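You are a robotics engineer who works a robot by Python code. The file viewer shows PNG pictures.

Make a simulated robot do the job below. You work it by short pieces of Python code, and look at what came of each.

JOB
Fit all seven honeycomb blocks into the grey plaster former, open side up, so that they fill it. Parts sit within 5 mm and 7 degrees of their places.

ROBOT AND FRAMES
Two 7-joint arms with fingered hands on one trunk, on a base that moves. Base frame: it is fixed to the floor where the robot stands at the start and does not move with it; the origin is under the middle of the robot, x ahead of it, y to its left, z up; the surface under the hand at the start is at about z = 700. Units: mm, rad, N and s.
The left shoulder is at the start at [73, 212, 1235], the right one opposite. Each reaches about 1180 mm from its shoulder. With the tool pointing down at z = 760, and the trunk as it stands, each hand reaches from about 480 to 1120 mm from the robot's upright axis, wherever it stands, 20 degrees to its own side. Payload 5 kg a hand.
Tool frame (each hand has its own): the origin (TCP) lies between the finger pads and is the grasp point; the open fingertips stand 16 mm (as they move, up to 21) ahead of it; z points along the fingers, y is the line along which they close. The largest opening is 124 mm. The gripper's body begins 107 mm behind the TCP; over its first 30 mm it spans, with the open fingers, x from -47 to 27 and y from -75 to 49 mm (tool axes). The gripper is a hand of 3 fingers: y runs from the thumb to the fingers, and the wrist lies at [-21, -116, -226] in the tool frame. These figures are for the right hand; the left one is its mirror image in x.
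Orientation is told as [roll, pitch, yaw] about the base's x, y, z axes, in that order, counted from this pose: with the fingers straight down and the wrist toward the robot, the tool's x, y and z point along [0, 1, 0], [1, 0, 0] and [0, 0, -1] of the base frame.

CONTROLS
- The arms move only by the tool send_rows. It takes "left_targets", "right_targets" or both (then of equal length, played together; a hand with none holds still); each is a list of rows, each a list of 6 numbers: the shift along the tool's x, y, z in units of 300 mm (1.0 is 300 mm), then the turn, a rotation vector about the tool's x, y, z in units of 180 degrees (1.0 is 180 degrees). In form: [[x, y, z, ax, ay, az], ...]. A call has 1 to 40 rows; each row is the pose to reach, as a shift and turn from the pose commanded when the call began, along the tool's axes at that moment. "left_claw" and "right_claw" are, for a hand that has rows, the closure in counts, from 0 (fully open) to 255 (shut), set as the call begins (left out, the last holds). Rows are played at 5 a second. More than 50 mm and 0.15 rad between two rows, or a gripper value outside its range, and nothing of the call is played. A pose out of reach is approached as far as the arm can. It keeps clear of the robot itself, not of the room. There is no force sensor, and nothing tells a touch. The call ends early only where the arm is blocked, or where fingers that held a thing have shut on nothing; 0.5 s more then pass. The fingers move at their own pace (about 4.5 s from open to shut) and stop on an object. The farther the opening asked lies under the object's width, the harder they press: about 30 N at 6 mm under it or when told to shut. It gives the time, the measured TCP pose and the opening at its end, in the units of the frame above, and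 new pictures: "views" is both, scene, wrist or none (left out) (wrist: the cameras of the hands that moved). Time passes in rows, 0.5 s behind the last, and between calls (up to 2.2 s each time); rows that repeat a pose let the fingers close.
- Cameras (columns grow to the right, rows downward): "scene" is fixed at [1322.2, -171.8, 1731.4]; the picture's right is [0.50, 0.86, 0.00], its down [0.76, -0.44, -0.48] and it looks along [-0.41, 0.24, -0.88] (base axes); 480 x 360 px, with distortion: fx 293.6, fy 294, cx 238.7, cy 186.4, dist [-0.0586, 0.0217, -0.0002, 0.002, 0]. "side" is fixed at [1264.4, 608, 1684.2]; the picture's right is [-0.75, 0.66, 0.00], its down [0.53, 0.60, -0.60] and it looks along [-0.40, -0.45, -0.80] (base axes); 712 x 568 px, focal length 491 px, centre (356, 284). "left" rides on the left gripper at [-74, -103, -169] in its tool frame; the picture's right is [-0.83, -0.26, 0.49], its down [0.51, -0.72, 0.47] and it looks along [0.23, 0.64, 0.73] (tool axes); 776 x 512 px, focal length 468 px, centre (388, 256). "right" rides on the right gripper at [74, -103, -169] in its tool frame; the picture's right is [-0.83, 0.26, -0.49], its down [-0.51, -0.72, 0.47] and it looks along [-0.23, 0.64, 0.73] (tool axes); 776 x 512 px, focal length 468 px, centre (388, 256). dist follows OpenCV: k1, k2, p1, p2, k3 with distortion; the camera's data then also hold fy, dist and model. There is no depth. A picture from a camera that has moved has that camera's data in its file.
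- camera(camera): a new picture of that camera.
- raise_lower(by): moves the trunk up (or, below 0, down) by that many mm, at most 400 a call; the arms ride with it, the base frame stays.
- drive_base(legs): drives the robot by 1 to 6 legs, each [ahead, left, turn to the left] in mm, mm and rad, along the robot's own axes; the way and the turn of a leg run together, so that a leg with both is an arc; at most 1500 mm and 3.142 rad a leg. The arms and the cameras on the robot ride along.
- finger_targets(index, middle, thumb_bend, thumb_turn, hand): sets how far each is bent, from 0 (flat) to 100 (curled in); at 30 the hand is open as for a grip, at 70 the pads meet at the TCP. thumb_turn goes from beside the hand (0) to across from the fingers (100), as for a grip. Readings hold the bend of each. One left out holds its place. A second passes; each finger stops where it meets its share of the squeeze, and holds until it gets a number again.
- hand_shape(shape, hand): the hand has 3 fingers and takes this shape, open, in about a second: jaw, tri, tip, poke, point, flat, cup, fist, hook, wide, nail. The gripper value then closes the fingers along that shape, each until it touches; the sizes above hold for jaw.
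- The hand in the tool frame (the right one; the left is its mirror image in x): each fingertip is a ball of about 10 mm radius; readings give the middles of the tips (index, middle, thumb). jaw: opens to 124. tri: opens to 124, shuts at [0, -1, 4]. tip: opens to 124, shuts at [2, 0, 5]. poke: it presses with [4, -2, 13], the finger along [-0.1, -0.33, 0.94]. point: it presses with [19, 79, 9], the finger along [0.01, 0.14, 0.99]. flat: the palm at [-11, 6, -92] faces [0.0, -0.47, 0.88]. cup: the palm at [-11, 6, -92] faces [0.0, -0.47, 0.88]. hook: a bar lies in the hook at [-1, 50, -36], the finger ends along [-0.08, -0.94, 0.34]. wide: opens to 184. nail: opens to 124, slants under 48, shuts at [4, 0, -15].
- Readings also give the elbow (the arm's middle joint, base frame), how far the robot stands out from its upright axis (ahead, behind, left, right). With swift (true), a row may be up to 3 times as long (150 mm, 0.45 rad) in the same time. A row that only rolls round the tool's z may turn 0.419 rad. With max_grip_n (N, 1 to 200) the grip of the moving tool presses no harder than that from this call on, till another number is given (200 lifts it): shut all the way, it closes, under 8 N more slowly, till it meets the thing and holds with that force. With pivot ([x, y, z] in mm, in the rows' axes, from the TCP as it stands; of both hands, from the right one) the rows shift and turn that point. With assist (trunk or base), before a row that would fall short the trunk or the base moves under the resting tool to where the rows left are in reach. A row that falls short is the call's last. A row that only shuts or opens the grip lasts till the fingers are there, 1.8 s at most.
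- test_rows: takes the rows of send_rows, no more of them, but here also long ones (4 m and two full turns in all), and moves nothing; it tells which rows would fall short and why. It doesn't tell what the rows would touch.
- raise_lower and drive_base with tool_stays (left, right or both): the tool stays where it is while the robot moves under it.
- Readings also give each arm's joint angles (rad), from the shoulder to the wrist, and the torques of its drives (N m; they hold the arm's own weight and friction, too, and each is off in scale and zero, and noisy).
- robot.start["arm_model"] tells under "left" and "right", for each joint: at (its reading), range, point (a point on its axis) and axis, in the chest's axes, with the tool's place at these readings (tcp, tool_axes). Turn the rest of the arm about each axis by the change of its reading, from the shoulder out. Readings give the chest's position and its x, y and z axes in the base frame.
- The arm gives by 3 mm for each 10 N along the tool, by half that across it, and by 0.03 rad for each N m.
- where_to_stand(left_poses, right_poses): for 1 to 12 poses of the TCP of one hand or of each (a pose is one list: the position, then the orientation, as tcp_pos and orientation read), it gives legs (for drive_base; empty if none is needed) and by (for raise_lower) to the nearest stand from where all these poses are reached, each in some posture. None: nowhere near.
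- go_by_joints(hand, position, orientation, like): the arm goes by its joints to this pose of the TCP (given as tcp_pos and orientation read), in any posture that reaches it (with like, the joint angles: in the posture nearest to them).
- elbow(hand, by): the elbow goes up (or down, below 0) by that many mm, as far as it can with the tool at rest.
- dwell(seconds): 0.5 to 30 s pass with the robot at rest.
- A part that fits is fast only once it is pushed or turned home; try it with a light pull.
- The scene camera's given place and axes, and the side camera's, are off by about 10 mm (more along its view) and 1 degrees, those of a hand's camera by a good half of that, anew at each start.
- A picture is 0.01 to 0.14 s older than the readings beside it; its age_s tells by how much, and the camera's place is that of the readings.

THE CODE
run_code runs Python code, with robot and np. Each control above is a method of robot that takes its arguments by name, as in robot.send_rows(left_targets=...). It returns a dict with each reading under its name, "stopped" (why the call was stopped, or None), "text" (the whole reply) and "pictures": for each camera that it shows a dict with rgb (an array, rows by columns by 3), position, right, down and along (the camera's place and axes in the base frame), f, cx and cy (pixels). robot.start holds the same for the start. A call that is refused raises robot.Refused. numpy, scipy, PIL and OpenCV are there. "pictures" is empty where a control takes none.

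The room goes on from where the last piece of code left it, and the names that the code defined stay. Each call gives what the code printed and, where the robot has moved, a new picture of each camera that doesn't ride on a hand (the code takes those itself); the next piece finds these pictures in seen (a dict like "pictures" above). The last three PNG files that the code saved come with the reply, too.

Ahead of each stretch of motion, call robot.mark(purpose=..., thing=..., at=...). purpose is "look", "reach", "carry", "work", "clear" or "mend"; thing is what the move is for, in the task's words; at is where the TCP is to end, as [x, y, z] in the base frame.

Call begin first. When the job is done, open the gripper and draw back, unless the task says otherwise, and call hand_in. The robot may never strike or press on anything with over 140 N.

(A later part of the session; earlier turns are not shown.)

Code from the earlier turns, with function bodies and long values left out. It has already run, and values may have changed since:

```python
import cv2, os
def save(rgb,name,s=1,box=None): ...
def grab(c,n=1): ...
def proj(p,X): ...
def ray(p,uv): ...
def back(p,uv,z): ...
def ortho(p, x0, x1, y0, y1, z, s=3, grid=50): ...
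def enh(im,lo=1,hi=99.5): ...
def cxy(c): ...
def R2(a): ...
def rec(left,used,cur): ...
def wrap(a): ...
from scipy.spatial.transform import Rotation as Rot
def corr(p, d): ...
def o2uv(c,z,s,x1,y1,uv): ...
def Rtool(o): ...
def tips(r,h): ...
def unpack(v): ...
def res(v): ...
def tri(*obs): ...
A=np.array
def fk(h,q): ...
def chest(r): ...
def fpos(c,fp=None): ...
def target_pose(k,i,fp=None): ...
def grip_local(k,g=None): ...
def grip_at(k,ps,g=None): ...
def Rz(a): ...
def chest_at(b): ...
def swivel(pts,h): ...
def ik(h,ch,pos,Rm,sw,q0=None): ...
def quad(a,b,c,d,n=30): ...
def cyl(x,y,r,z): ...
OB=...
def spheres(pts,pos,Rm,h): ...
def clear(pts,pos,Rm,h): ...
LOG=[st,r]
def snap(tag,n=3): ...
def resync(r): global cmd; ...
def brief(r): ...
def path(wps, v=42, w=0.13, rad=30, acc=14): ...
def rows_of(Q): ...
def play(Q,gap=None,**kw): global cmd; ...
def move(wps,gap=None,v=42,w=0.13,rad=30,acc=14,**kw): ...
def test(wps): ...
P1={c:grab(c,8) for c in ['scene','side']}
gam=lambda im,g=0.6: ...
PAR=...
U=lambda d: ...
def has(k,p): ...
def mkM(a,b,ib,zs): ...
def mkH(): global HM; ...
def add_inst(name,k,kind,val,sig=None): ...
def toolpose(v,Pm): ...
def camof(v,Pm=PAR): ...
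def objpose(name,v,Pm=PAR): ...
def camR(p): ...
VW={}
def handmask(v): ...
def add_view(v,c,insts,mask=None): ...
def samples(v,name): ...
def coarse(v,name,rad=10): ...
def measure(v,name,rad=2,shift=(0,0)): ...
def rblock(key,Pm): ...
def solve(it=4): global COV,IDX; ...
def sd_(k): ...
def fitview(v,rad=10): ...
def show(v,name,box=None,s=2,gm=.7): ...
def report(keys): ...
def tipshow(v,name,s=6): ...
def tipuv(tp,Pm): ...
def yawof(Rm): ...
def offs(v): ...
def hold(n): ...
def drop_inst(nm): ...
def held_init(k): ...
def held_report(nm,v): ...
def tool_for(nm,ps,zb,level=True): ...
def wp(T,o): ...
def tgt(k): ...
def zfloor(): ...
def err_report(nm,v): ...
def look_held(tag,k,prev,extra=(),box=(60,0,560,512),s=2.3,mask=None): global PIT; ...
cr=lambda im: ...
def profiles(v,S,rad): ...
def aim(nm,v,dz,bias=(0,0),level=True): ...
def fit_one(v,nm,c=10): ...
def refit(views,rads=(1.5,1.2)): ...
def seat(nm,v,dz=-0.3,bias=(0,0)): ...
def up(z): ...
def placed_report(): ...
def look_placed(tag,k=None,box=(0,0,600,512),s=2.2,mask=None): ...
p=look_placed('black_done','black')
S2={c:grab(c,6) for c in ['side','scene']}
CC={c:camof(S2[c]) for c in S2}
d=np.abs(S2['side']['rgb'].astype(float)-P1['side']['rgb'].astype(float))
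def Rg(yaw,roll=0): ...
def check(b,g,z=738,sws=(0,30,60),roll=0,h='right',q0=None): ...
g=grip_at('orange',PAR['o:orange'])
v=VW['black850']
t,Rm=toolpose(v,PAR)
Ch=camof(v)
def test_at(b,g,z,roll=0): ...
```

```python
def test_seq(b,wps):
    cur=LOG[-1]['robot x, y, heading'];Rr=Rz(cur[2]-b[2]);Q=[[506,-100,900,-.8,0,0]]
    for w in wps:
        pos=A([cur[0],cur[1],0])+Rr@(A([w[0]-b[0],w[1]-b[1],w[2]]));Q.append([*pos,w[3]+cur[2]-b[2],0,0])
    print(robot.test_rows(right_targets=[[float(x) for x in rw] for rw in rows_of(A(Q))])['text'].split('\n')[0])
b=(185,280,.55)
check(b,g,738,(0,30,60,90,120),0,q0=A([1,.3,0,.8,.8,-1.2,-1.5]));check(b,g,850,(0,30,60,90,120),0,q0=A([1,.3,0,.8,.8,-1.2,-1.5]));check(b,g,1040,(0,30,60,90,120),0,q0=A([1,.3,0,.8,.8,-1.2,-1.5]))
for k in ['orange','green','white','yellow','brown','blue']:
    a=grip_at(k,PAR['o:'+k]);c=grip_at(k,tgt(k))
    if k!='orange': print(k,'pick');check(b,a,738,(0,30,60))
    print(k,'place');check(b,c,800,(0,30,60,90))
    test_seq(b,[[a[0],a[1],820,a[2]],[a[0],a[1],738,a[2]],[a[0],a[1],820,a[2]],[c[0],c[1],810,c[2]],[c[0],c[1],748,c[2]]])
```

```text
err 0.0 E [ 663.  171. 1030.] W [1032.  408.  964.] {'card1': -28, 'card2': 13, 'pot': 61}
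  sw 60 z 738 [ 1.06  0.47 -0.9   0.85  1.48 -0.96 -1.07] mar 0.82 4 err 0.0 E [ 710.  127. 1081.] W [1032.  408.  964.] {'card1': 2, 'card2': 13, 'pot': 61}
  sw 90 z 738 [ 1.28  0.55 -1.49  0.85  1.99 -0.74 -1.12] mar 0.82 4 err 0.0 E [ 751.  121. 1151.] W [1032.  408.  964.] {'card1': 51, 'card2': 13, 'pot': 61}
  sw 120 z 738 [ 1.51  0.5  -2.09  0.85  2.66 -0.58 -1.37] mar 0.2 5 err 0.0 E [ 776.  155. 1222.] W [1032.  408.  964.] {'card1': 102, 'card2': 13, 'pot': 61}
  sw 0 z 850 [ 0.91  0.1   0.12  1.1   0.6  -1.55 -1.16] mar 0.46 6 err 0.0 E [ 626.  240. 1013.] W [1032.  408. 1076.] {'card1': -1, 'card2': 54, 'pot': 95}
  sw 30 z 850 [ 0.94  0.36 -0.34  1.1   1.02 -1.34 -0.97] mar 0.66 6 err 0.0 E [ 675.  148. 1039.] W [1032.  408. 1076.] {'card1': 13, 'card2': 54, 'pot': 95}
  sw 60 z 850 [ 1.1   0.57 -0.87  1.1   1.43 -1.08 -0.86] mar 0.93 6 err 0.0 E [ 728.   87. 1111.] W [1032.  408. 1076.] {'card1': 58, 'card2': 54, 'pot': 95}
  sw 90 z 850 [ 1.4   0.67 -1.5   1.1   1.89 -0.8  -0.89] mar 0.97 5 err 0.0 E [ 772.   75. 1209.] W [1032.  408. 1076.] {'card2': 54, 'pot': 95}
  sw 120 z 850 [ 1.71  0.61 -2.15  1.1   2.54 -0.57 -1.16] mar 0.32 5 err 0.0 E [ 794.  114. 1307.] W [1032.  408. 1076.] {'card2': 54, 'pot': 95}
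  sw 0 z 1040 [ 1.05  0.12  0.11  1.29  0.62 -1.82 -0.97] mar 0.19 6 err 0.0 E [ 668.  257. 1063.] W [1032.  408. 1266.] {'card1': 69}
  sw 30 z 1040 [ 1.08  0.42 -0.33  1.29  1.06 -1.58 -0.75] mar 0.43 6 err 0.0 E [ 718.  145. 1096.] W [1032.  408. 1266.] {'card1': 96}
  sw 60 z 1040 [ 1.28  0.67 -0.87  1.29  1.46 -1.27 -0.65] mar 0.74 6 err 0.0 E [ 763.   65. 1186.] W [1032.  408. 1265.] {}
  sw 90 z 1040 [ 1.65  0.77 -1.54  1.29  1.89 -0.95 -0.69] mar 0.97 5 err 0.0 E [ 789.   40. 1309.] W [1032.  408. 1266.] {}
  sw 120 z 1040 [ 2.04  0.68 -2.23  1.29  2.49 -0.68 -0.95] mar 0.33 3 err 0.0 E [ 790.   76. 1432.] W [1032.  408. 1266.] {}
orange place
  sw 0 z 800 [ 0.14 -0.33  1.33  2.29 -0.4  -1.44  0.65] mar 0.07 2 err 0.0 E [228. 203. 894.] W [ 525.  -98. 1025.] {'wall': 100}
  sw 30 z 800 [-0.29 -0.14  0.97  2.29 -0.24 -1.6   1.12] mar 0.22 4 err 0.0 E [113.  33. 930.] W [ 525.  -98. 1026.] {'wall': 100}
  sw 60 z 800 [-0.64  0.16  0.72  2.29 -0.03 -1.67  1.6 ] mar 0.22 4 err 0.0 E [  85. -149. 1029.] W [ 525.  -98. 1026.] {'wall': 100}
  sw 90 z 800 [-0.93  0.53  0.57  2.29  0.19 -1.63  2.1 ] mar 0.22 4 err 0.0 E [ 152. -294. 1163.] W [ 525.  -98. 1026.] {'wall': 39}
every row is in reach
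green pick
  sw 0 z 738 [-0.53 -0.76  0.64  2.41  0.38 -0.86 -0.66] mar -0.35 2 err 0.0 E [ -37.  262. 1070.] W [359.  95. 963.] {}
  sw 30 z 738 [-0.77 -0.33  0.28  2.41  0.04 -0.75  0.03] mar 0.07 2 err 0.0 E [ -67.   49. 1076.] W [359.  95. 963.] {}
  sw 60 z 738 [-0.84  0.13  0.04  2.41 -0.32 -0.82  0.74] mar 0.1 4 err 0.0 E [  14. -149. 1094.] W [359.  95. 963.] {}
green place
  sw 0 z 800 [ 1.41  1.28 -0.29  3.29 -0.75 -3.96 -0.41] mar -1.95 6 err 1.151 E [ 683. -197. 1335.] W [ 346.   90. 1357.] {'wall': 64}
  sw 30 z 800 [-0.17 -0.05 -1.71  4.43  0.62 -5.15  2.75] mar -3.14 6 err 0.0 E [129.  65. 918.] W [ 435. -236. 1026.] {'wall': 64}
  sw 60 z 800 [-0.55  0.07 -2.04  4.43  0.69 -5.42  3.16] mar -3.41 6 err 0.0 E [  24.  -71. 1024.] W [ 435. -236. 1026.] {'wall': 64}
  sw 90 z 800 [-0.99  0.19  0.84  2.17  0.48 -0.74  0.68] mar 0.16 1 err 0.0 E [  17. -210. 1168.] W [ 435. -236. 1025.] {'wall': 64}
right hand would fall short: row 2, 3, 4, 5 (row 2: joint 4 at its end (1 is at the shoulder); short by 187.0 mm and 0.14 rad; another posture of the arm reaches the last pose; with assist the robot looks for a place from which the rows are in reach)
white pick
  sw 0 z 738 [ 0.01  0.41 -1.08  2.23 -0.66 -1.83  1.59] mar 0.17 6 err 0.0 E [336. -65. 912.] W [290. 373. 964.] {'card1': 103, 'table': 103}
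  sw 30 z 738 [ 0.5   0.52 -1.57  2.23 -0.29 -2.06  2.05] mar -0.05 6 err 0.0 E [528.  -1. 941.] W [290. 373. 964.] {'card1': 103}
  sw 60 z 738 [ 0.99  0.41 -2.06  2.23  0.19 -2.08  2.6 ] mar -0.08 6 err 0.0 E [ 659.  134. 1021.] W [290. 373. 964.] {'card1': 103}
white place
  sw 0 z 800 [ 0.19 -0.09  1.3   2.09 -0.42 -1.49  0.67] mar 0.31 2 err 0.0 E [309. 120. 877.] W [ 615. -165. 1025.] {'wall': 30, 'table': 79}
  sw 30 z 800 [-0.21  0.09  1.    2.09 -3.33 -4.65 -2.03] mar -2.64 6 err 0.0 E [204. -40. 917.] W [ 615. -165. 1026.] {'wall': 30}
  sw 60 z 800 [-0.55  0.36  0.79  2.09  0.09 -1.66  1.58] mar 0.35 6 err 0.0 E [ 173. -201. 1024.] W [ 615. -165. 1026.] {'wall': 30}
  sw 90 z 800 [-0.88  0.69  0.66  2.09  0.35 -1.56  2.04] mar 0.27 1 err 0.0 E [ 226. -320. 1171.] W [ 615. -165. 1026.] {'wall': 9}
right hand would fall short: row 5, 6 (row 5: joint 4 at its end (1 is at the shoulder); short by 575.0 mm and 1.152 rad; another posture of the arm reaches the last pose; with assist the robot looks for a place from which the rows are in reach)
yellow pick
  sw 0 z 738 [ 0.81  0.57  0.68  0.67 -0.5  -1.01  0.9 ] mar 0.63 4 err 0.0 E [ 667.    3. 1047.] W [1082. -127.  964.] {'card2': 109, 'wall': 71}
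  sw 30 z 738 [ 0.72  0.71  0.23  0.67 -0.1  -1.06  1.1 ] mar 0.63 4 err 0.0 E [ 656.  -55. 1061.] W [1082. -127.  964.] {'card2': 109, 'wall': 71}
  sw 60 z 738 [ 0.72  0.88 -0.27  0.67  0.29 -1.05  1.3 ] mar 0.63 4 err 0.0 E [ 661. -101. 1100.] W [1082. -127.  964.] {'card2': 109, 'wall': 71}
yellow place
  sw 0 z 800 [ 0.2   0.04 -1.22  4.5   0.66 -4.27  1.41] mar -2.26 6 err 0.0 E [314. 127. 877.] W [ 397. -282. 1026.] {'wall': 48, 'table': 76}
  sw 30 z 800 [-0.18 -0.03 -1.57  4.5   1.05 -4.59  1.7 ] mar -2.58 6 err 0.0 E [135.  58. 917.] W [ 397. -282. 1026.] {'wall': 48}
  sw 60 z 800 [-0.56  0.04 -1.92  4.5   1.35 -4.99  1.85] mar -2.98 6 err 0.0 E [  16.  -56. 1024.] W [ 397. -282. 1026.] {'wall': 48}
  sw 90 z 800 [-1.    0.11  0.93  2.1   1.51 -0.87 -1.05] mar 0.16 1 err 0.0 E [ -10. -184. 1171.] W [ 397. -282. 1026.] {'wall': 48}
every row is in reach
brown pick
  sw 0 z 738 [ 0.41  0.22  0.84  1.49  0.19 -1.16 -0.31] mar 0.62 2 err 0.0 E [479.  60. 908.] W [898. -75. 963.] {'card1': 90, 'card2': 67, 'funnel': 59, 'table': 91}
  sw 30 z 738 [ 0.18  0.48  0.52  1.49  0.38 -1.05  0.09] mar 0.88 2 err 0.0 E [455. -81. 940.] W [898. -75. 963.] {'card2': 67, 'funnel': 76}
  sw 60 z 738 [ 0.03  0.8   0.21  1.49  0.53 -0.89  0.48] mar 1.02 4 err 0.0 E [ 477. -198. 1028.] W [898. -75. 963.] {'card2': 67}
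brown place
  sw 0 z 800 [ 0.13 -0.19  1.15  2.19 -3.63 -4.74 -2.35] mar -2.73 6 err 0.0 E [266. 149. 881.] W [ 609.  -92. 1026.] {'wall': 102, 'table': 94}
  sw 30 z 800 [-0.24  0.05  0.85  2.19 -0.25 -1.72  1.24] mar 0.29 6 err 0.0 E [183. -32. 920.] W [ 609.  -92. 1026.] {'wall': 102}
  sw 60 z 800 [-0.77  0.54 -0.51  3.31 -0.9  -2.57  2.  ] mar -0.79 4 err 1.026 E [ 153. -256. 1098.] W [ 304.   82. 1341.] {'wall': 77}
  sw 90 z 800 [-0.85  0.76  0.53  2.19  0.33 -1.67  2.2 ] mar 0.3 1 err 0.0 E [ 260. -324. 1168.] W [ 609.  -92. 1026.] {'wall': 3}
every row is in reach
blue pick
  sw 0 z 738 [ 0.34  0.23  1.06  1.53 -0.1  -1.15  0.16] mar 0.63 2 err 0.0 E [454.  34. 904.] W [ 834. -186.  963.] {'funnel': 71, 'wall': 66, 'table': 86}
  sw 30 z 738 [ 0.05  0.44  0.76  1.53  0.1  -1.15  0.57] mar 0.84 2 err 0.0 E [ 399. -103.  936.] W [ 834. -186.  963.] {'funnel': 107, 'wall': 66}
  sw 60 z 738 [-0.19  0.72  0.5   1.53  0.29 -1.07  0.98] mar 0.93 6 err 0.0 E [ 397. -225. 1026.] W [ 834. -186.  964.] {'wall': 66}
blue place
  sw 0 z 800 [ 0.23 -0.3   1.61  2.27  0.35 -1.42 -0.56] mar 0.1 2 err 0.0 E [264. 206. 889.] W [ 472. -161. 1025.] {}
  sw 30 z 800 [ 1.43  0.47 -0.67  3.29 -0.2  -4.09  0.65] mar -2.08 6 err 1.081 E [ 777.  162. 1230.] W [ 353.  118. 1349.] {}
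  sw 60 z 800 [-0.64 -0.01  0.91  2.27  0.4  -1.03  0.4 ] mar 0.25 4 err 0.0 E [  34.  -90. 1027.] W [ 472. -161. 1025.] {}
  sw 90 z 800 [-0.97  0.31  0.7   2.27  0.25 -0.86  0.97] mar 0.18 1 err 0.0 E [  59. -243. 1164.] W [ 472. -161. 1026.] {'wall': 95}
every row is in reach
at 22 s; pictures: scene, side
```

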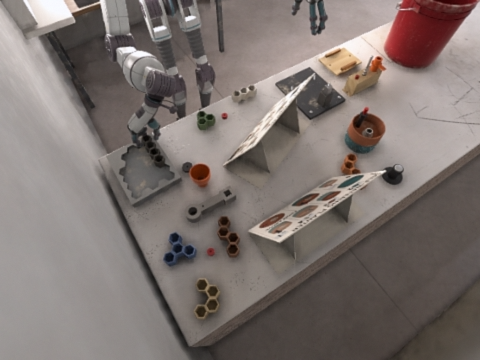

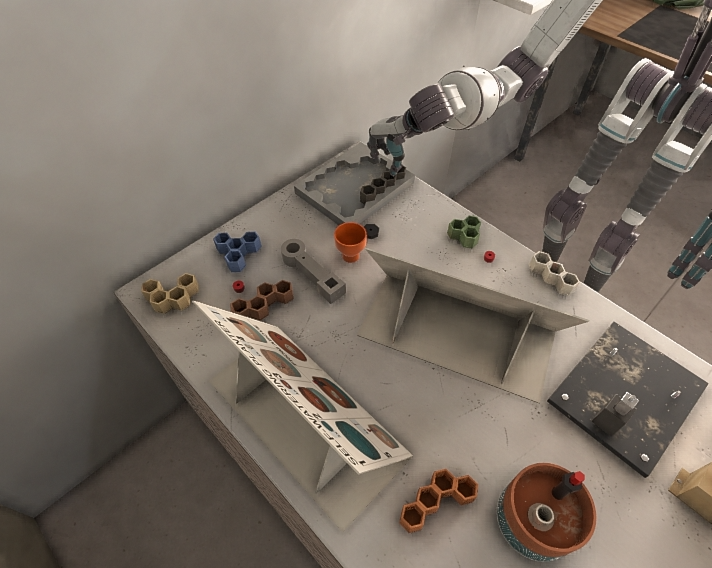

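```python
im=cv2.resize(S2['scene']['rgb'][0:100,360:480],None,fx=9,fy=9,interpolation=cv2.INTER_CUBIC)
for (x,y,rr,z) in [(575,1300,112,700),(575,1300,140,950),(575,1300,145,1000)]:
    for a in np.arange(0,6.28,.1):
        uv=(proj(CC['scene'],[x+rr*np.cos(a),y+rr*np.sin(a),z])-[360,0]+.5)*9;cv2.circle(im,tuple(uv.astype(int)),2,(0,255,0) if z!=950 else (0,0,255),-1)
save(im,'a.png')
print(back(CC['scene'],A([[300,0],[340,0],[390,10],[340,40]]),0))
for b in [(125,890,.9),(125,940,.9),(130,960,1.05)]:
    print(b)
    for z in (738,800,880,1040): check(b,g,z,(0,25,50,90),0,q0=A([.5,.8,0.5,.8,.8,-1.4,-2]))
```

```text
[[-1124.04   1950.325     0.   ]
 [ -912.022  2317.802     0.   ]
 [ -512.944  2649.466     0.   ]
 [ -384.02   1878.91      0.   ]]
(125, 890, 0.9)
  sw 0 z 738 [ 0.44  0.83  1.27  0.56  0.56 -1.74 -2.08] mar 0.27 6 err 0.0 E [ 649.  604. 1069.] W [1032.  408.  964.] {'card1': 36, 'card2': 13, 'pot': 61}
  sw 25 z 738 [ 0.28  0.88  0.97  0.56  0.99 -1.65 -2.  ] mar 0.36 6 err 0.0 E [ 634.  567. 1077.] W [1032.  408.  964.] {'card1': 19, 'card2': 13, 'pot': 61}
  sw 50 z 738 [ 0.14  0.96  0.66  0.56  1.41 -1.54 -1.95] mar 0.47 6 err 0.0 E [ 629.  534. 1099.] W [1032.  408.  964.] {'card1': 29, 'card2': 13, 'pot': 61}
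  sw 90 z 738 [ 0.01  1.13  0.1   0.56  2.08 -1.34 -1.99] mar 0.52 4 err 0.0 E [ 642.  504. 1152.] W [1032.  408.  964.] {'card1': 63, 'card2': 13, 'pot': 61}
  sw 0 z 800 [ 0.42  0.79  1.29  0.77  0.58 -1.89 -1.99] mar 0.12 6 err 0.0 E [ 638.  609. 1054.] W [1032.  408. 1026.] {'card1': 36, 'card2': 32, 'pot': 67}
  sw 25 z 800 [ 0.21  0.86  1.04  0.77  1.02 -1.76 -1.86] mar 0.24 6 err 0.0 E [ 615.  554. 1066.] W [1032.  408. 1026.] {'card1': 17, 'card2': 32, 'pot': 67}
  sw 50 z 800 [ 0.01  0.95  0.79  0.77  1.42 -1.6  -1.81] mar 0.4 6 err 0.0 E [ 606.  505. 1101.] W [1032.  408. 1026.] {'card1': 41, 'card2': 32, 'pot': 67}
  sw 90 z 800 [-0.27  1.16  0.38  0.77  2.08 -1.34 -1.85] mar 0.67 6 err 0.0 E [ 621.  460. 1184.] W [1032.  408. 1026.] {'card1': 89, 'card2': 32, 'pot': 67}
  sw 0 z 880 [ 0.42  0.8   1.28  0.94  0.62 -2.03 -1.88] mar -0.02 6 err 0.0 E [ 640.  608. 1056.] W [1032.  408. 1106.] {'card1': 50, 'card2': 68}
  sw 25 z 880 [ 0.16  0.87  1.09  0.94  1.06 -1.88 -1.73] mar 0.13 6 err 0.0 E [ 610.  539. 1072.] W [1032.  408. 1106.] {'card1': 38, 'card2': 68}
  sw 50 z 880 [-0.1   0.97  0.9   0.94  1.46 -1.68 -1.67] mar 0.32 6 err 0.0 E [ 595.  479. 1117.] W [1032.  408. 1106.] {'card1': 73, 'card2': 68}
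  sw 90 z 880 [-0.56  1.19  0.68  0.94  2.09 -1.36 -1.74] mar 0.59 1 err 0.0 E [ 606.  427. 1225.] W [1032.  408. 1106.] {'card2': 68}
  sw 0 z 1040 [ 0.47  0.9   1.25  1.11  0.74 -2.25 -1.67] mar -0.24 6 err 0.0 E [ 666.  594. 1098.] W [1032.  408. 1266.] {'card1': 74}
  sw 25 z 1040 [ 0.12  0.98  1.15  1.11  1.19 -2.05 -1.51] mar -0.04 6 err 0.0 E [ 628.  514. 1118.] W [1032.  408. 1266.] {'card1': 85}
  sw 50 z 1040 [-0.27  1.08  1.11  1.11  1.57 -1.82 -1.46] mar 0.19 6 err 0.0 E [ 600.  446. 1173.] W [1032.  408. 1266.] {}
  sw 90 z 1040 [-1.07  1.22  1.25  1.11  2.16 -1.46 -1.57] mar 0.08 1 err 0.0 E [ 591.  395. 1309.] W [1032.  408. 1266.] {}
(125, 940, 0.9)
  sw 0 z 738 [ 0.48  1.04  1.36  0.16  0.44 -1.59 -2.24] mar 0.12 4 err 0.005 E [ 682.  611. 1153.] W [1029.  409.  965.] {'card1': 96, 'card2': 13, 'pot': 61}
  sw 25 z 738 [ 0.42  1.05  0.96  0.16  0.89 -1.57 -2.21] mar 0.12 4 err 0.005 E [ 682.  610. 1153.] W [1029.  409.  965.] {'card1': 91, 'card2': 13, 'pot': 61}
  sw 50 z 738 [ 0.37  1.07  0.56  0.16  1.33 -1.54 -2.19] mar 0.12 4 err 0.005 E [ 682.  610. 1153.] W [1029.  409.  965.] {'card1': 89, 'card2': 13, 'pot': 61}
  sw 90 z 738 [ 0.34  1.12 -0.09  0.16  2.01 -1.48 -2.2 ] mar 0.12 4 err 0.005 E [ 682.  610. 1153.] W [1029.  409.  965.] {'card1': 94, 'card2': 13, 'pot': 61}
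  sw 0 z 800 [ 0.4   0.9   1.34  0.59  0.55 -1.84 -2.08] mar 0.17 6 err 0.0 E [ 653.  628. 1092.] W [1032.  408. 1026.] {'card1': 65, 'card2': 32, 'pot': 67}
  sw 25 z 800 [ 0.21  0.94  1.07  0.59  0.99 -1.75 -1.99] mar 0.26 6 err 0.0 E [ 635.  590. 1101.] W [1032.  408. 1026.] {'card1': 51, 'card2': 32, 'pot': 67}
  sw 50 z 800 [ 0.04  1.01  0.79  0.59  1.41 -1.63 -1.94] mar 0.38 6 err 0.0 E [ 626.  555. 1125.] W [1032.  408. 1026.] {'card1': 64, 'card2': 32, 'pot': 67}
  sw 90 z 800 [-0.18  1.18  0.31  0.59  2.08 -1.42 -1.98] mar 0.55 4 err 0.0 E [ 635.  524. 1184.] W [1032.  408. 1026.] {'card1': 99, 'card2': 32, 'pot': 67}
  sw 0 z 880 [ 0.39  0.88  1.34  0.8   0.59 -2.01 -1.97] mar 0.0 6 err 0.0 E [ 649.  630. 1086.] W [1032.  408. 1106.] {'card1': 77, 'card2': 68}
  sw 25 z 880 [ 0.14  0.93  1.13  0.8   1.04 -1.88 -1.84] mar 0.13 6 err 0.0 E [ 621.  574. 1099.] W [1032.  408. 1106.] {'card1': 62, 'card2': 68}
  sw 50 z 880 [-0.11  1.02  0.94  0.8   1.45 -1.71 -1.78] mar 0.3 6 err 0.0 E [ 606.  525. 1136.] W [1032.  408. 1106.] {'card1': 88, 'card2': 68}
  sw 90 z 880 [-0.52  1.2   0.66  0.8   2.09 -1.44 -1.84] mar 0.57 6 err 0.0 E [ 612.  482. 1226.] W [1032.  408. 1106.] {'card2': 68}
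  sw 0 z 1040 [ 0.43  0.97  1.31  0.99  0.7  -2.23 -1.77] mar -0.23 6 err 0.0 E [ 669.  618. 1123.] W [1032.  408. 1266.] {'card1': 107}
  sw 25 z 1040 [ 0.08  1.03  1.22  0.99  1.16 -2.06 -1.62] mar -0.05 6 err 0.0 E [ 631.  549. 1140.] W [1032.  408. 1266.] {'card1': 106}
  sw 50 z 1040 [-0.31  1.1   1.17  0.99  1.56 -1.85 -1.57] mar 0.16 6 err 0.0 E [ 603.  490. 1189.] W [1032.  408. 1266.] {}
  sw 90 z 1040 [-1.07  1.22  1.25  0.99  2.16 -1.52 -1.67] mar 0.09 1 err 0.0 E [ 592.  446. 1309.] W [1032.  408. 1266.] {}
(130, 960, 1.05)
  sw 0 z 738 [ 0.11  1.06  1.74  0.16  0.46 -1.61 -2.29] mar 0.12 4 err 0.016 E [ 688.  636. 1154.] W [1023.  414.  968.] {'card1': 104, 'card2': 13, 'pot': 61}
  sw 25 z 738 [ 0.05  1.06  1.4   0.16  0.85 -1.59 -2.26] mar 0.12 4 err 0.016 E [ 689.  636. 1154.] W [1023.  414.  968.] {'card1': 99, 'card2': 13, 'pot': 61}
  sw 50 z 738 [-0.01  1.07  1.03  0.16  1.28 -1.56 -2.24] mar 0.12 4 err 0.016 E [ 688.  636. 1155.] W [1023.  414.  968.] {'card1': 97, 'card2': 13, 'pot': 61}
  sw 90 z 738 [-0.09  1.1   0.43  0.16  1.94 -1.51 -2.25] mar 0.12 4 err 0.016 E [ 688.  636. 1155.] W [1023.  414.  968.] {'card1': 100, 'card2': 13, 'pot': 61}
  sw 0 z 800 [ 0.12  0.96  1.69  0.5   0.53 -1.83 -2.16] mar 0.17 6 err 0.0 E [ 670.  648. 1112.] W [1032.  408. 1026.] {'card1': 89, 'card2': 32, 'pot': 67}
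  sw 25 z 800 [-0.05  0.96  1.41  0.5   0.97 -1.76 -2.08] mar 0.25 6 err 0.0 E [ 654.  619. 1119.] W [1032.  408. 1026.] {'card1': 74, 'card2': 32, 'pot': 67}
  sw 50 z 800 [-0.23  0.99  1.13  0.5   1.4  -1.66 -2.03] mar 0.35 6 err 0.0 E [ 645.  593. 1138.] W [1032.  408. 1026.] {'card1': 81, 'card2': 32, 'pot': 67}
  sw 90 z 800 [-0.48  1.09  0.66  0.5   2.07 -1.48 -2.06] mar 0.46 4 err 0.0 E [ 650.  568. 1184.] W [1032.  408. 1026.] {'card1': 109, 'card2': 32, 'pot': 67}
  sw 0 z 880 [ 0.13  0.92  1.68  0.74  0.57 -2.02 -2.04] mar -0.01 6 err 0.0 E [ 663.  653. 1098.] W [1032.  408. 1106.] {'card1': 96, 'card2': 68}
  sw 25 z 880 [-0.12  0.92  1.47  0.74  1.02 -1.9  -1.92] mar 0.11 6 err 0.0 E [ 635.  604. 1110.] W [1032.  408. 1106.] {'card1': 78, 'card2': 68}
  sw 50 z 880 [-0.37  0.95  1.26  0.74  1.44 -1.75 -1.86] mar 0.26 6 err 0.0 E [ 618.  561. 1144.] W [1032.  408. 1106.] {'card1': 97, 'card2': 68}
  sw 90 z 880 [-0.77  1.06  0.95  0.74  2.09 -1.49 -1.91] mar 0.38 1 err 0.0 E [ 621.  521. 1226.] W [1032.  408. 1106.] {'card2': 68}
  sw 0 z 1040 [ 0.11  1.01  1.69  0.95  0.68 -2.25 -1.84] mar -0.24 6 err 0.0 E [ 680.  642. 1133.] W [1032.  408. 1266.] {}
  sw 25 z 1040 [-0.24  0.99  1.6   0.95  1.15 -2.09 -1.69] mar -0.08 6 err 0.0 E [ 640.  578. 1149.] W [1032.  408. 1266.] {}
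  sw 50 z 1040 [-0.59  1.    1.5   0.95  1.55 -1.89 -1.64] mar 0.12 6 err 0.0 E [ 610.  525. 1196.] W [1032.  408. 1266.] {}
  sw 90 z 1040 [-1.16  1.04  1.36  0.95  2.16 -1.58 -1.74] mar -0.01 1 err 0.0 E [ 597.  484. 1309.] W [1032.  408. 1266.] {}
at 22 s; pictures: a.png
```

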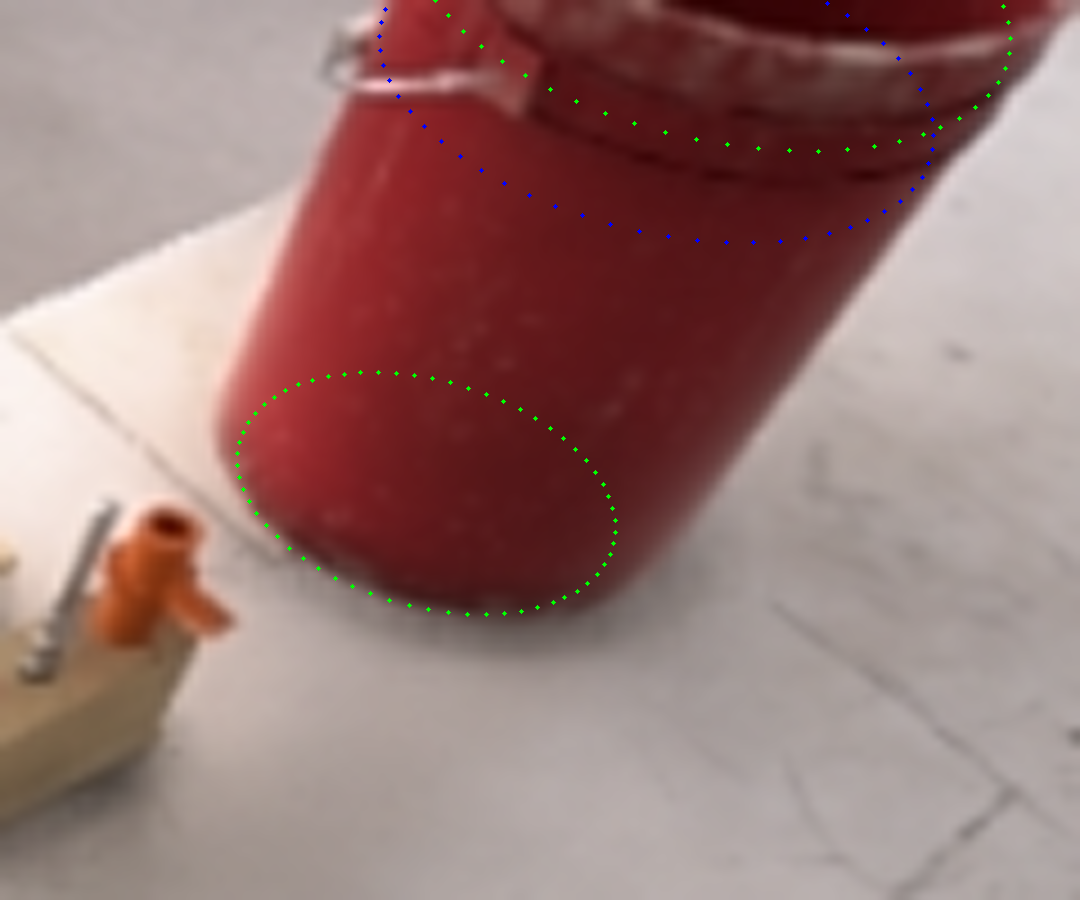

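```python
OB['bucket']=cyl(570,1325,165,1070)
robot.mark(purpose='reach',thing='orange honeycomb block',at=[1005,523,739])
W=[[480,-170,900,-0.9],[440,-200,1050,-0.1]]
if test(W):
    move(W,rad=80,w=0.14)
    r=robot.drive_base(legs=[[276,309,0.9]]);LOG.append(r);resync(r);brief(r);print(r['robot x, y, heading'],r['left_tcp_pos'])
```

```text
every row is in reach
t 25.2 stopped None tcp [438.6, -200.2, 1053.2] [0.0, -0.007, -0.096] cmd [ 440. -200. 1050.] gap 44.3 tips [[0.7, 31.2, 5.4], [-13.9, -4.6, -57.3], [0.0, -31.6, 3.3]] bend [55.0, 93.0, 55.0, 100.0]
   q [0.312, 0.799, 0.225, 2.138, 0.737, -1.59, 0.333] tq [22.21, 22.19, 14.22, 8.81, -0.14, 1.3, -0.28] elbow [-40.1, -295.6, 1033.0] sw 43.0 chest [-125.7, 263.6, 1362.7] {'wall': 46}
   EXTRA {"right joints allow a turn about the tool's z of": [0.873, -3.665]}
t 28.9 stopped None tcp [698.1, 806.8, 1053.7] [0.002, -0.005, 0.802] cmd [ 698.1  806.8 1053.7] gap 44.3 tips [[0.7, 31.2, 5.4], [-13.9, -4.6, -57.3], [0.0, -31.6, 3.3]] bend [55.0, 93.0, 55.0, 100.0]
   q [0.312, 0.799, 0.225, 2.138, 0.737, -1.592, 0.335] tq [21.88, 22.93, 13.76, 8.92, -0.33, 1.25, -0.26] elbow [478.3, 372.6, 1036.4] sw 43.0 chest [-14.6, 650.8, 1361.1] {}
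[-17.9, 646.4, 0.909] [111.6, 1331.6, 1063.5]
at 29 s; pictures: scene, side
```

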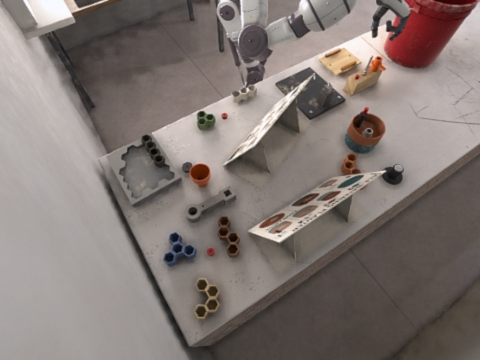

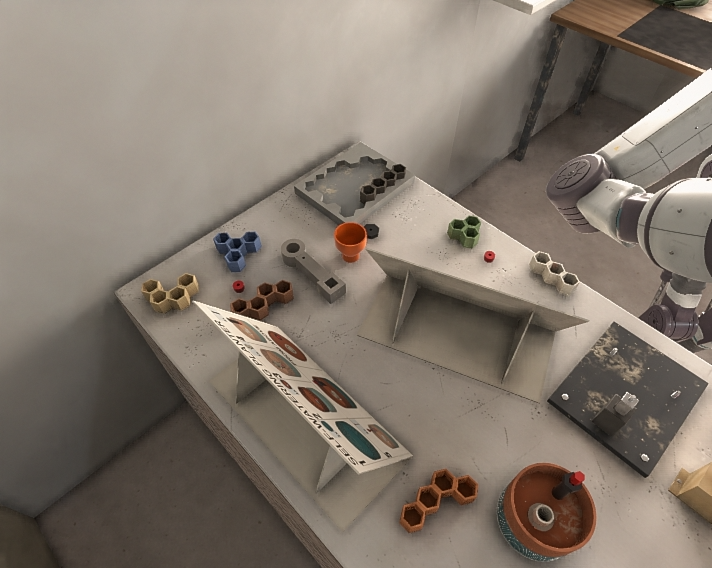

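```python
def leg_to(b):
    c=LOG[-1]['robot x, y, heading'];th=b[2]-c[2];d=R2(-c[2]-th/2)@(A(b[:2])-c[:2])/np.sinc(th/2/np.pi);return [float(d[0]),float(d[1]),float(th)]
def drive_clear(leg):
    r=LOG[-1];c=A(r['robot x, y, heading']);out={}
    for s in np.linspace(0,1,21):
        th=leg[2]*s;b=[*(c[:2]+R2(c[2]+th/2)@A(leg[:2])*s*np.sinc(th/2/np.pi)),c[2]+th];ch=chest_at(b)
        for h in ['left','right']:
            t,Rm,pts,_=fk(h,r[h+'_joint angles'])
            for k,v in clear(ch[0]+pts@ch[1].T,ch[0]+ch[1]@t,ch[1]@Rm,h).items(): out[h,k]=min(v,out.get((h,k),999))
    return out
leg=leg_to((125,908,0.909));c=drive_clear(leg);print(leg,c)
if min(c.values())>25:
    r=robot.drive_base(legs=[leg]);LOG.append(r);resync(r);brief(r);b=r['robot x, y, heading'];print(b,r['left_tcp_pos'])
    for z in (738,800,1010): check(b,g,z,(0,25,50,75),0,q0=A([.5,.8,0.5,.8,.8,-1.4,-2]))
    test([[985,640,1010,1.4],[g[0],g[1]+5,900,g[2]],[g[0],g[1],738,g[2]]])
```

```text
[294.1905629899229, 48.03001819354444, 0.0] {('right', 'card1'): 41}
t 35.0 stopped stopped in leg 1: the robot was blocked (the scanner: something stands in the base's way); the commanded pose is now the measured one tcp [785.8, 965.4, 1051.8] [0.002, -0.005, 0.802] cmd [ 785.8  965.4 1051.8] gap 44.3 tips [[0.7, 31.2, 5.4], [-13.9, -4.6, -57.3], [0.0, -31.6, 3.3]] bend [55.0, 93.0, 55.0, 100.0]
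   q [0.312, 0.799, 0.225, 2.136, 0.737, -1.592, 0.335] tq [22.04, 22.64, 14.01, 8.84, -0.27, 1.37, -0.33] elbow [567.1, 527.6, 1034.9] sw 43.0 chest [72.8, 806.9, 1361.2] {'card1': 50}
   EXTRA {'stopped in leg 1': "the robot was blocked (the scanner: something stands in the base's way); the commanded pose is now the measured one"}
[68.2, 803.0, 0.906] [199.5, 1489.9, 1062.2]
  sw 0 z 738 [ 0.65  0.91  1.04  0.32  0.59 -1.57 -2.05] mar 0.28 4 err 0.0 E [ 642.  550. 1119.] W [1032.  408.  964.] {'card1': 46, 'card2': 13, 'pot': 61}
  sw 25 z 738 [ 0.56  0.95  0.68  0.32  1.02 -1.52 -2.  ] mar 0.28 4 err 0.0 E [ 638.  535. 1122.] W [1032.  408.  964.] {'card1': 44, 'card2': 13, 'pot': 61}
  sw 50 z 738 [ 0.51  1.01  0.29  0.32  1.45 -1.46 -1.97] mar 0.28 4 err 0.0 E [ 637.  521. 1131.] W [1032.  408.  964.] {'card1': 50, 'card2': 13, 'pot': 61}
  sw 75 z 738 [ 0.5   1.07 -0.13  0.32  1.88 -1.38 -1.98] mar 0.28 4 err 0.0 E [ 641.  512. 1144.] W [1032.  408.  964.] {'card1': 58, 'card2': 13, 'pot': 61}
  sw 0 z 800 [ 0.58  0.82  1.1   0.65  0.6  -1.77 -1.92] mar 0.24 6 err 0.0 E [ 619.  558. 1080.] W [1032.  408. 1026.] {'card1': 29, 'card2': 32, 'pot': 67}
  sw 25 z 800 [ 0.41  0.9   0.81  0.65  1.03 -1.66 -1.82] mar 0.34 6 err 0.0 E [ 606.  512. 1090.] W [1032.  408. 1026.] {'card1': 28, 'card2': 32, 'pot': 67}
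  sw 50 z 800 [ 0.27  1.    0.51  0.65  1.44 -1.53 -1.77] mar 0.48 6 err 0.0 E [ 603.  472. 1117.] W [1032.  408. 1026.] {'card1': 47, 'card2': 32, 'pot': 67}
  sw 75 z 800 [ 0.18  1.13  0.17  0.65  1.86 -1.39 -1.78] mar 0.61 4 err 0.0 E [ 610.  446. 1157.] W [1032.  408. 1026.] {'card1': 69, 'card2': 32, 'pot': 67}
  sw 0 z 1010 [ 0.62  0.88  1.06  1.01  0.7  -2.11 -1.64] mar -0.1 6 err 0.0 E [ 634.  553. 1105.] W [1032.  408. 1236.] {'card1': 71}
  sw 25 z 1010 [ 0.34  0.99  0.9   1.01  1.15 -1.93 -1.5 ] mar 0.07 6 err 0.0 E [ 609.  476. 1122.] W [1032.  408. 1236.] {'card1': 101}
  sw 50 z 1010 [ 0.03  1.12  0.79  1.01  1.54 -1.72 -1.44] mar 0.29 6 err 0.0 E [ 593.  412. 1172.] W [1032.  408. 1236.] {}
  sw 75 z 1010 [-0.36  1.27  0.76  1.01  1.91 -1.51 -1.48] mar 0.5 6 err 0.0 E [ 590.  373. 1245.] W [1032.  408. 1236.] {}
every row is in reach
at 35 s; pictures: scene, side
```

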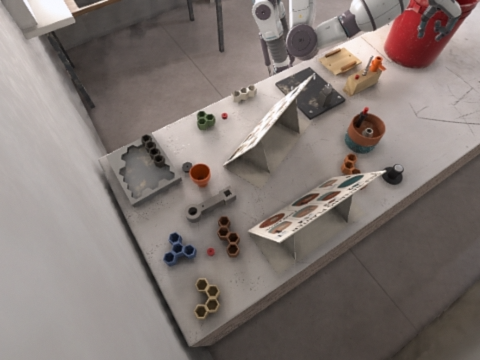

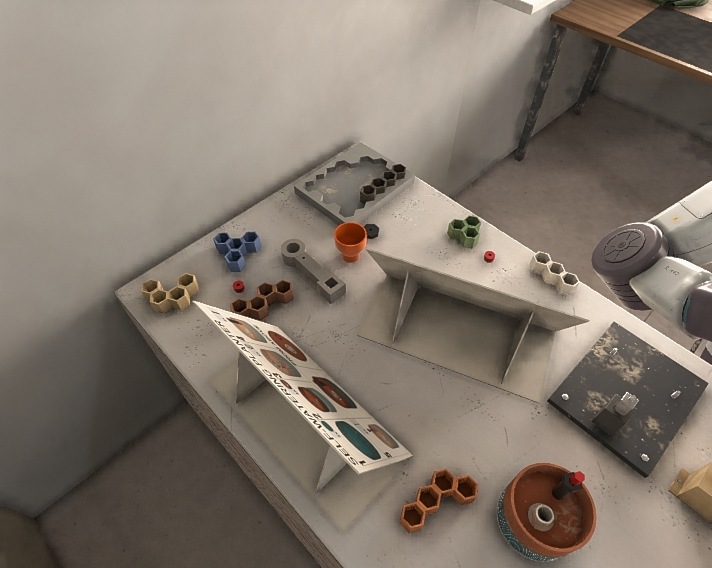

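```python
def wpr(x,y,z,yaw,roll=0):
    e=yawof(Rg(yaw,roll));return [x,y,z,e[2],e[0],e[1]]
move([[985,640,1010,1.4],wpr(g[0]-3,g[1]+3,880,g[2],-.025)],rad=90)
p=snap('orange880',6);add_view(p,'right',['orange']);fitview(p,10);solve(5);refit([p]);report(['o:orange','mount']);print(offs(p))
show(p,'a.png',None,1.7)
```

```text
t 38.6 stopped None tcp [1004.0, 524.6, 880.4] [-0.023, 0.001, 1.614] cmd [1002.4  525.6  880. ] gap 44.3 tips [[0.7, 31.2, 5.4], [-13.9, -4.6, -57.3], [0.0, -31.6, 3.3]] bend [55.0, 93.0, 55.0, 100.0]
   q [0.106, 1.018, 0.667, 0.899, 1.463, -1.593, -1.606] tq [11.06, 41.45, 12.86, 10.83, 1.18, 0.02, -0.32] elbow [582.7, 433.1, 1123.9] sw 50.0 chest [72.8, 807.3, 1362.0] {'card1': 74, 'card2': 71}
   EXTRA {"right joints allow a turn about the tool's z of": [5.061, -1.396]}
  coarse orange880 orange [-4.  -3.5] 63
o:orange [1065.317  526.42    -3.094] +- [0.565 0.579 0.002]
mount [-2.206  0.725  4.34   0.001  0.002  0.   ] +- [0.234 0.243 0.42  0.001 0.001 0.001]
[ 1.034 -0.556  0.779 -0.001  0.003 -0.001]
at 39 s; pictures: scene, side, a.png
```

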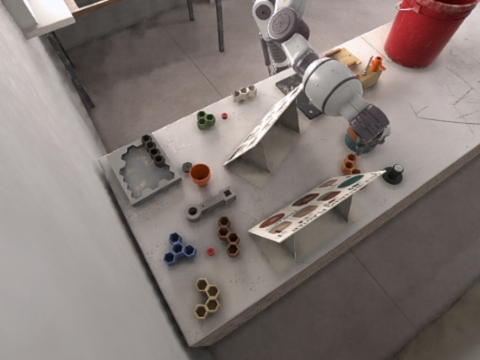

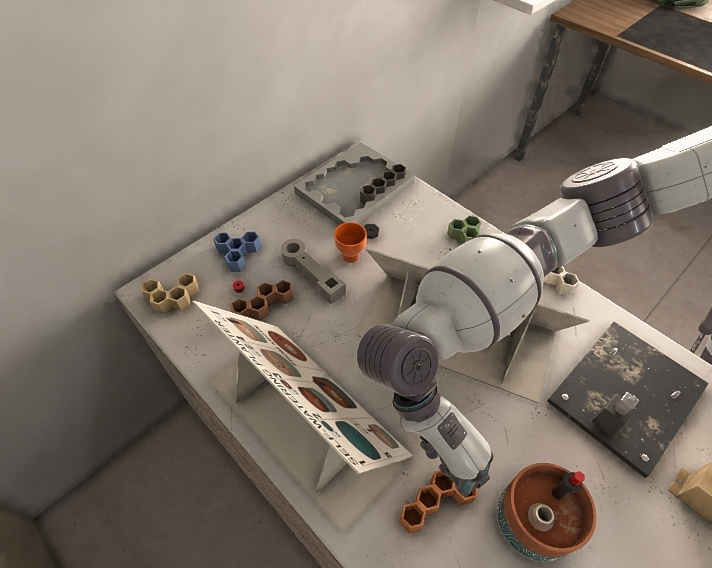

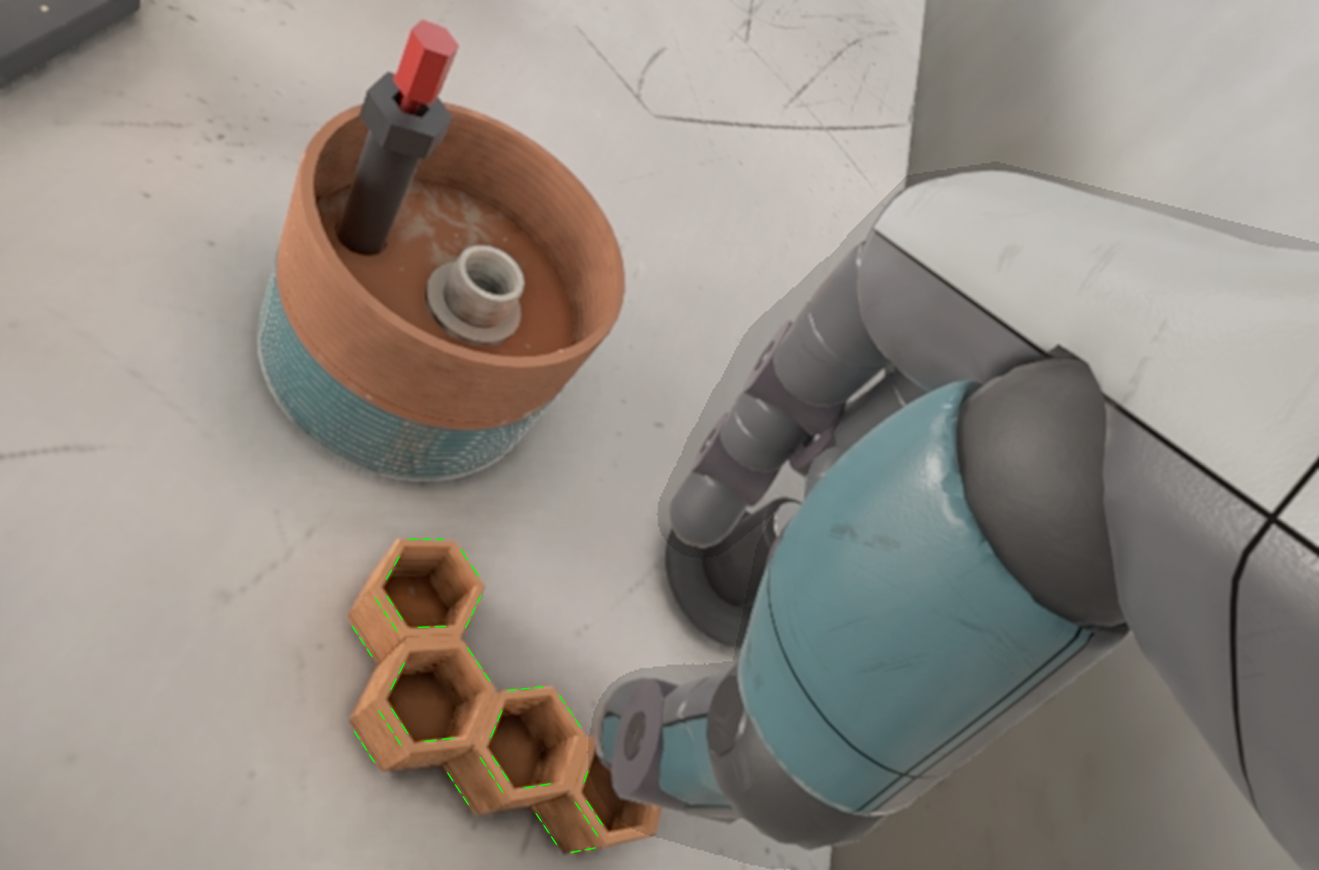

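```python
CC={c:camof(S2[c]) for c in S2}
a1=tri((CC['side'],A((718,948))/2),(CC['scene'],A((1160,514))/3))[0];a2=back(CC['side'],A([826,911])/2,705);print(a1,a2)
OB['card2']=quad((1159,37,965),a1,a2,(1003,30,700),50)
def grasp_wp(k,z,o,roll=0,dx=.7):
    g=grip_at(k,PAR['o:'+k]);Rm=Rg(g[2],roll);return wp((A([g[0],g[1],z])-Rm@A([dx,-.7,0]),Rm),o)
def look_pick(tag,k,extra=(),box=(100,100,560,512),s=2.5,mask=None):
    p=snap(tag,6);add_view(p,'right',[k]+list(extra),mask);fitview(p,9);solve(5);refit([p]);report(['o:'+k]);print('offs',offs(p));show(p,'a.png',box,s);return p
move([grasp_wp('orange',775,offs(p),-.03)])
p=look_pick('orange775','orange')
test([grasp_wp('orange',736,offs(p),-.03)])
save(grab('side',4)['rgb'],'b.png',5,(330,330,540,550))
```

```text
[1134.96   457.321  963.207] [981.112 447.656 705.   ]
t 40.0 stopped None tcp [1003.0, 523.7, 775.5] [-0.032, 0.0, 1.623] cmd [1002.1  524.7  774.2] gap 44.3 tips [[0.7, 31.2, 5.4], [-13.9, -4.6, -57.3], [0.0, -31.6, 3.3]] bend [55.0, 93.0, 55.0, 100.0]
   q [0.274, 0.97, 0.525, 0.635, 1.41, -1.497, -1.82] tq [12.8, 41.7, 10.44, 11.53, 1.2, -0.27, -0.29] elbow [599.3, 475.7, 1102.0] sw 48.0 chest [72.7, 807.2, 1362.0] {'card1': 29, 'card2': 25, 'pot': 58}
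   EXTRA {"right joints allow a turn about the tool's z of": [4.363, -0.349]}
  coarse orange775 orange [-0.5  0.5] 62
o:orange [1065.306  526.257   -3.094] +- [0.446 0.474 0.001]
offs [ 1.595 -1.143  1.119 -0.     0.003  0.003]
every row is in reach
at 40 s; pictures: scene, side, a.png, b.png
```

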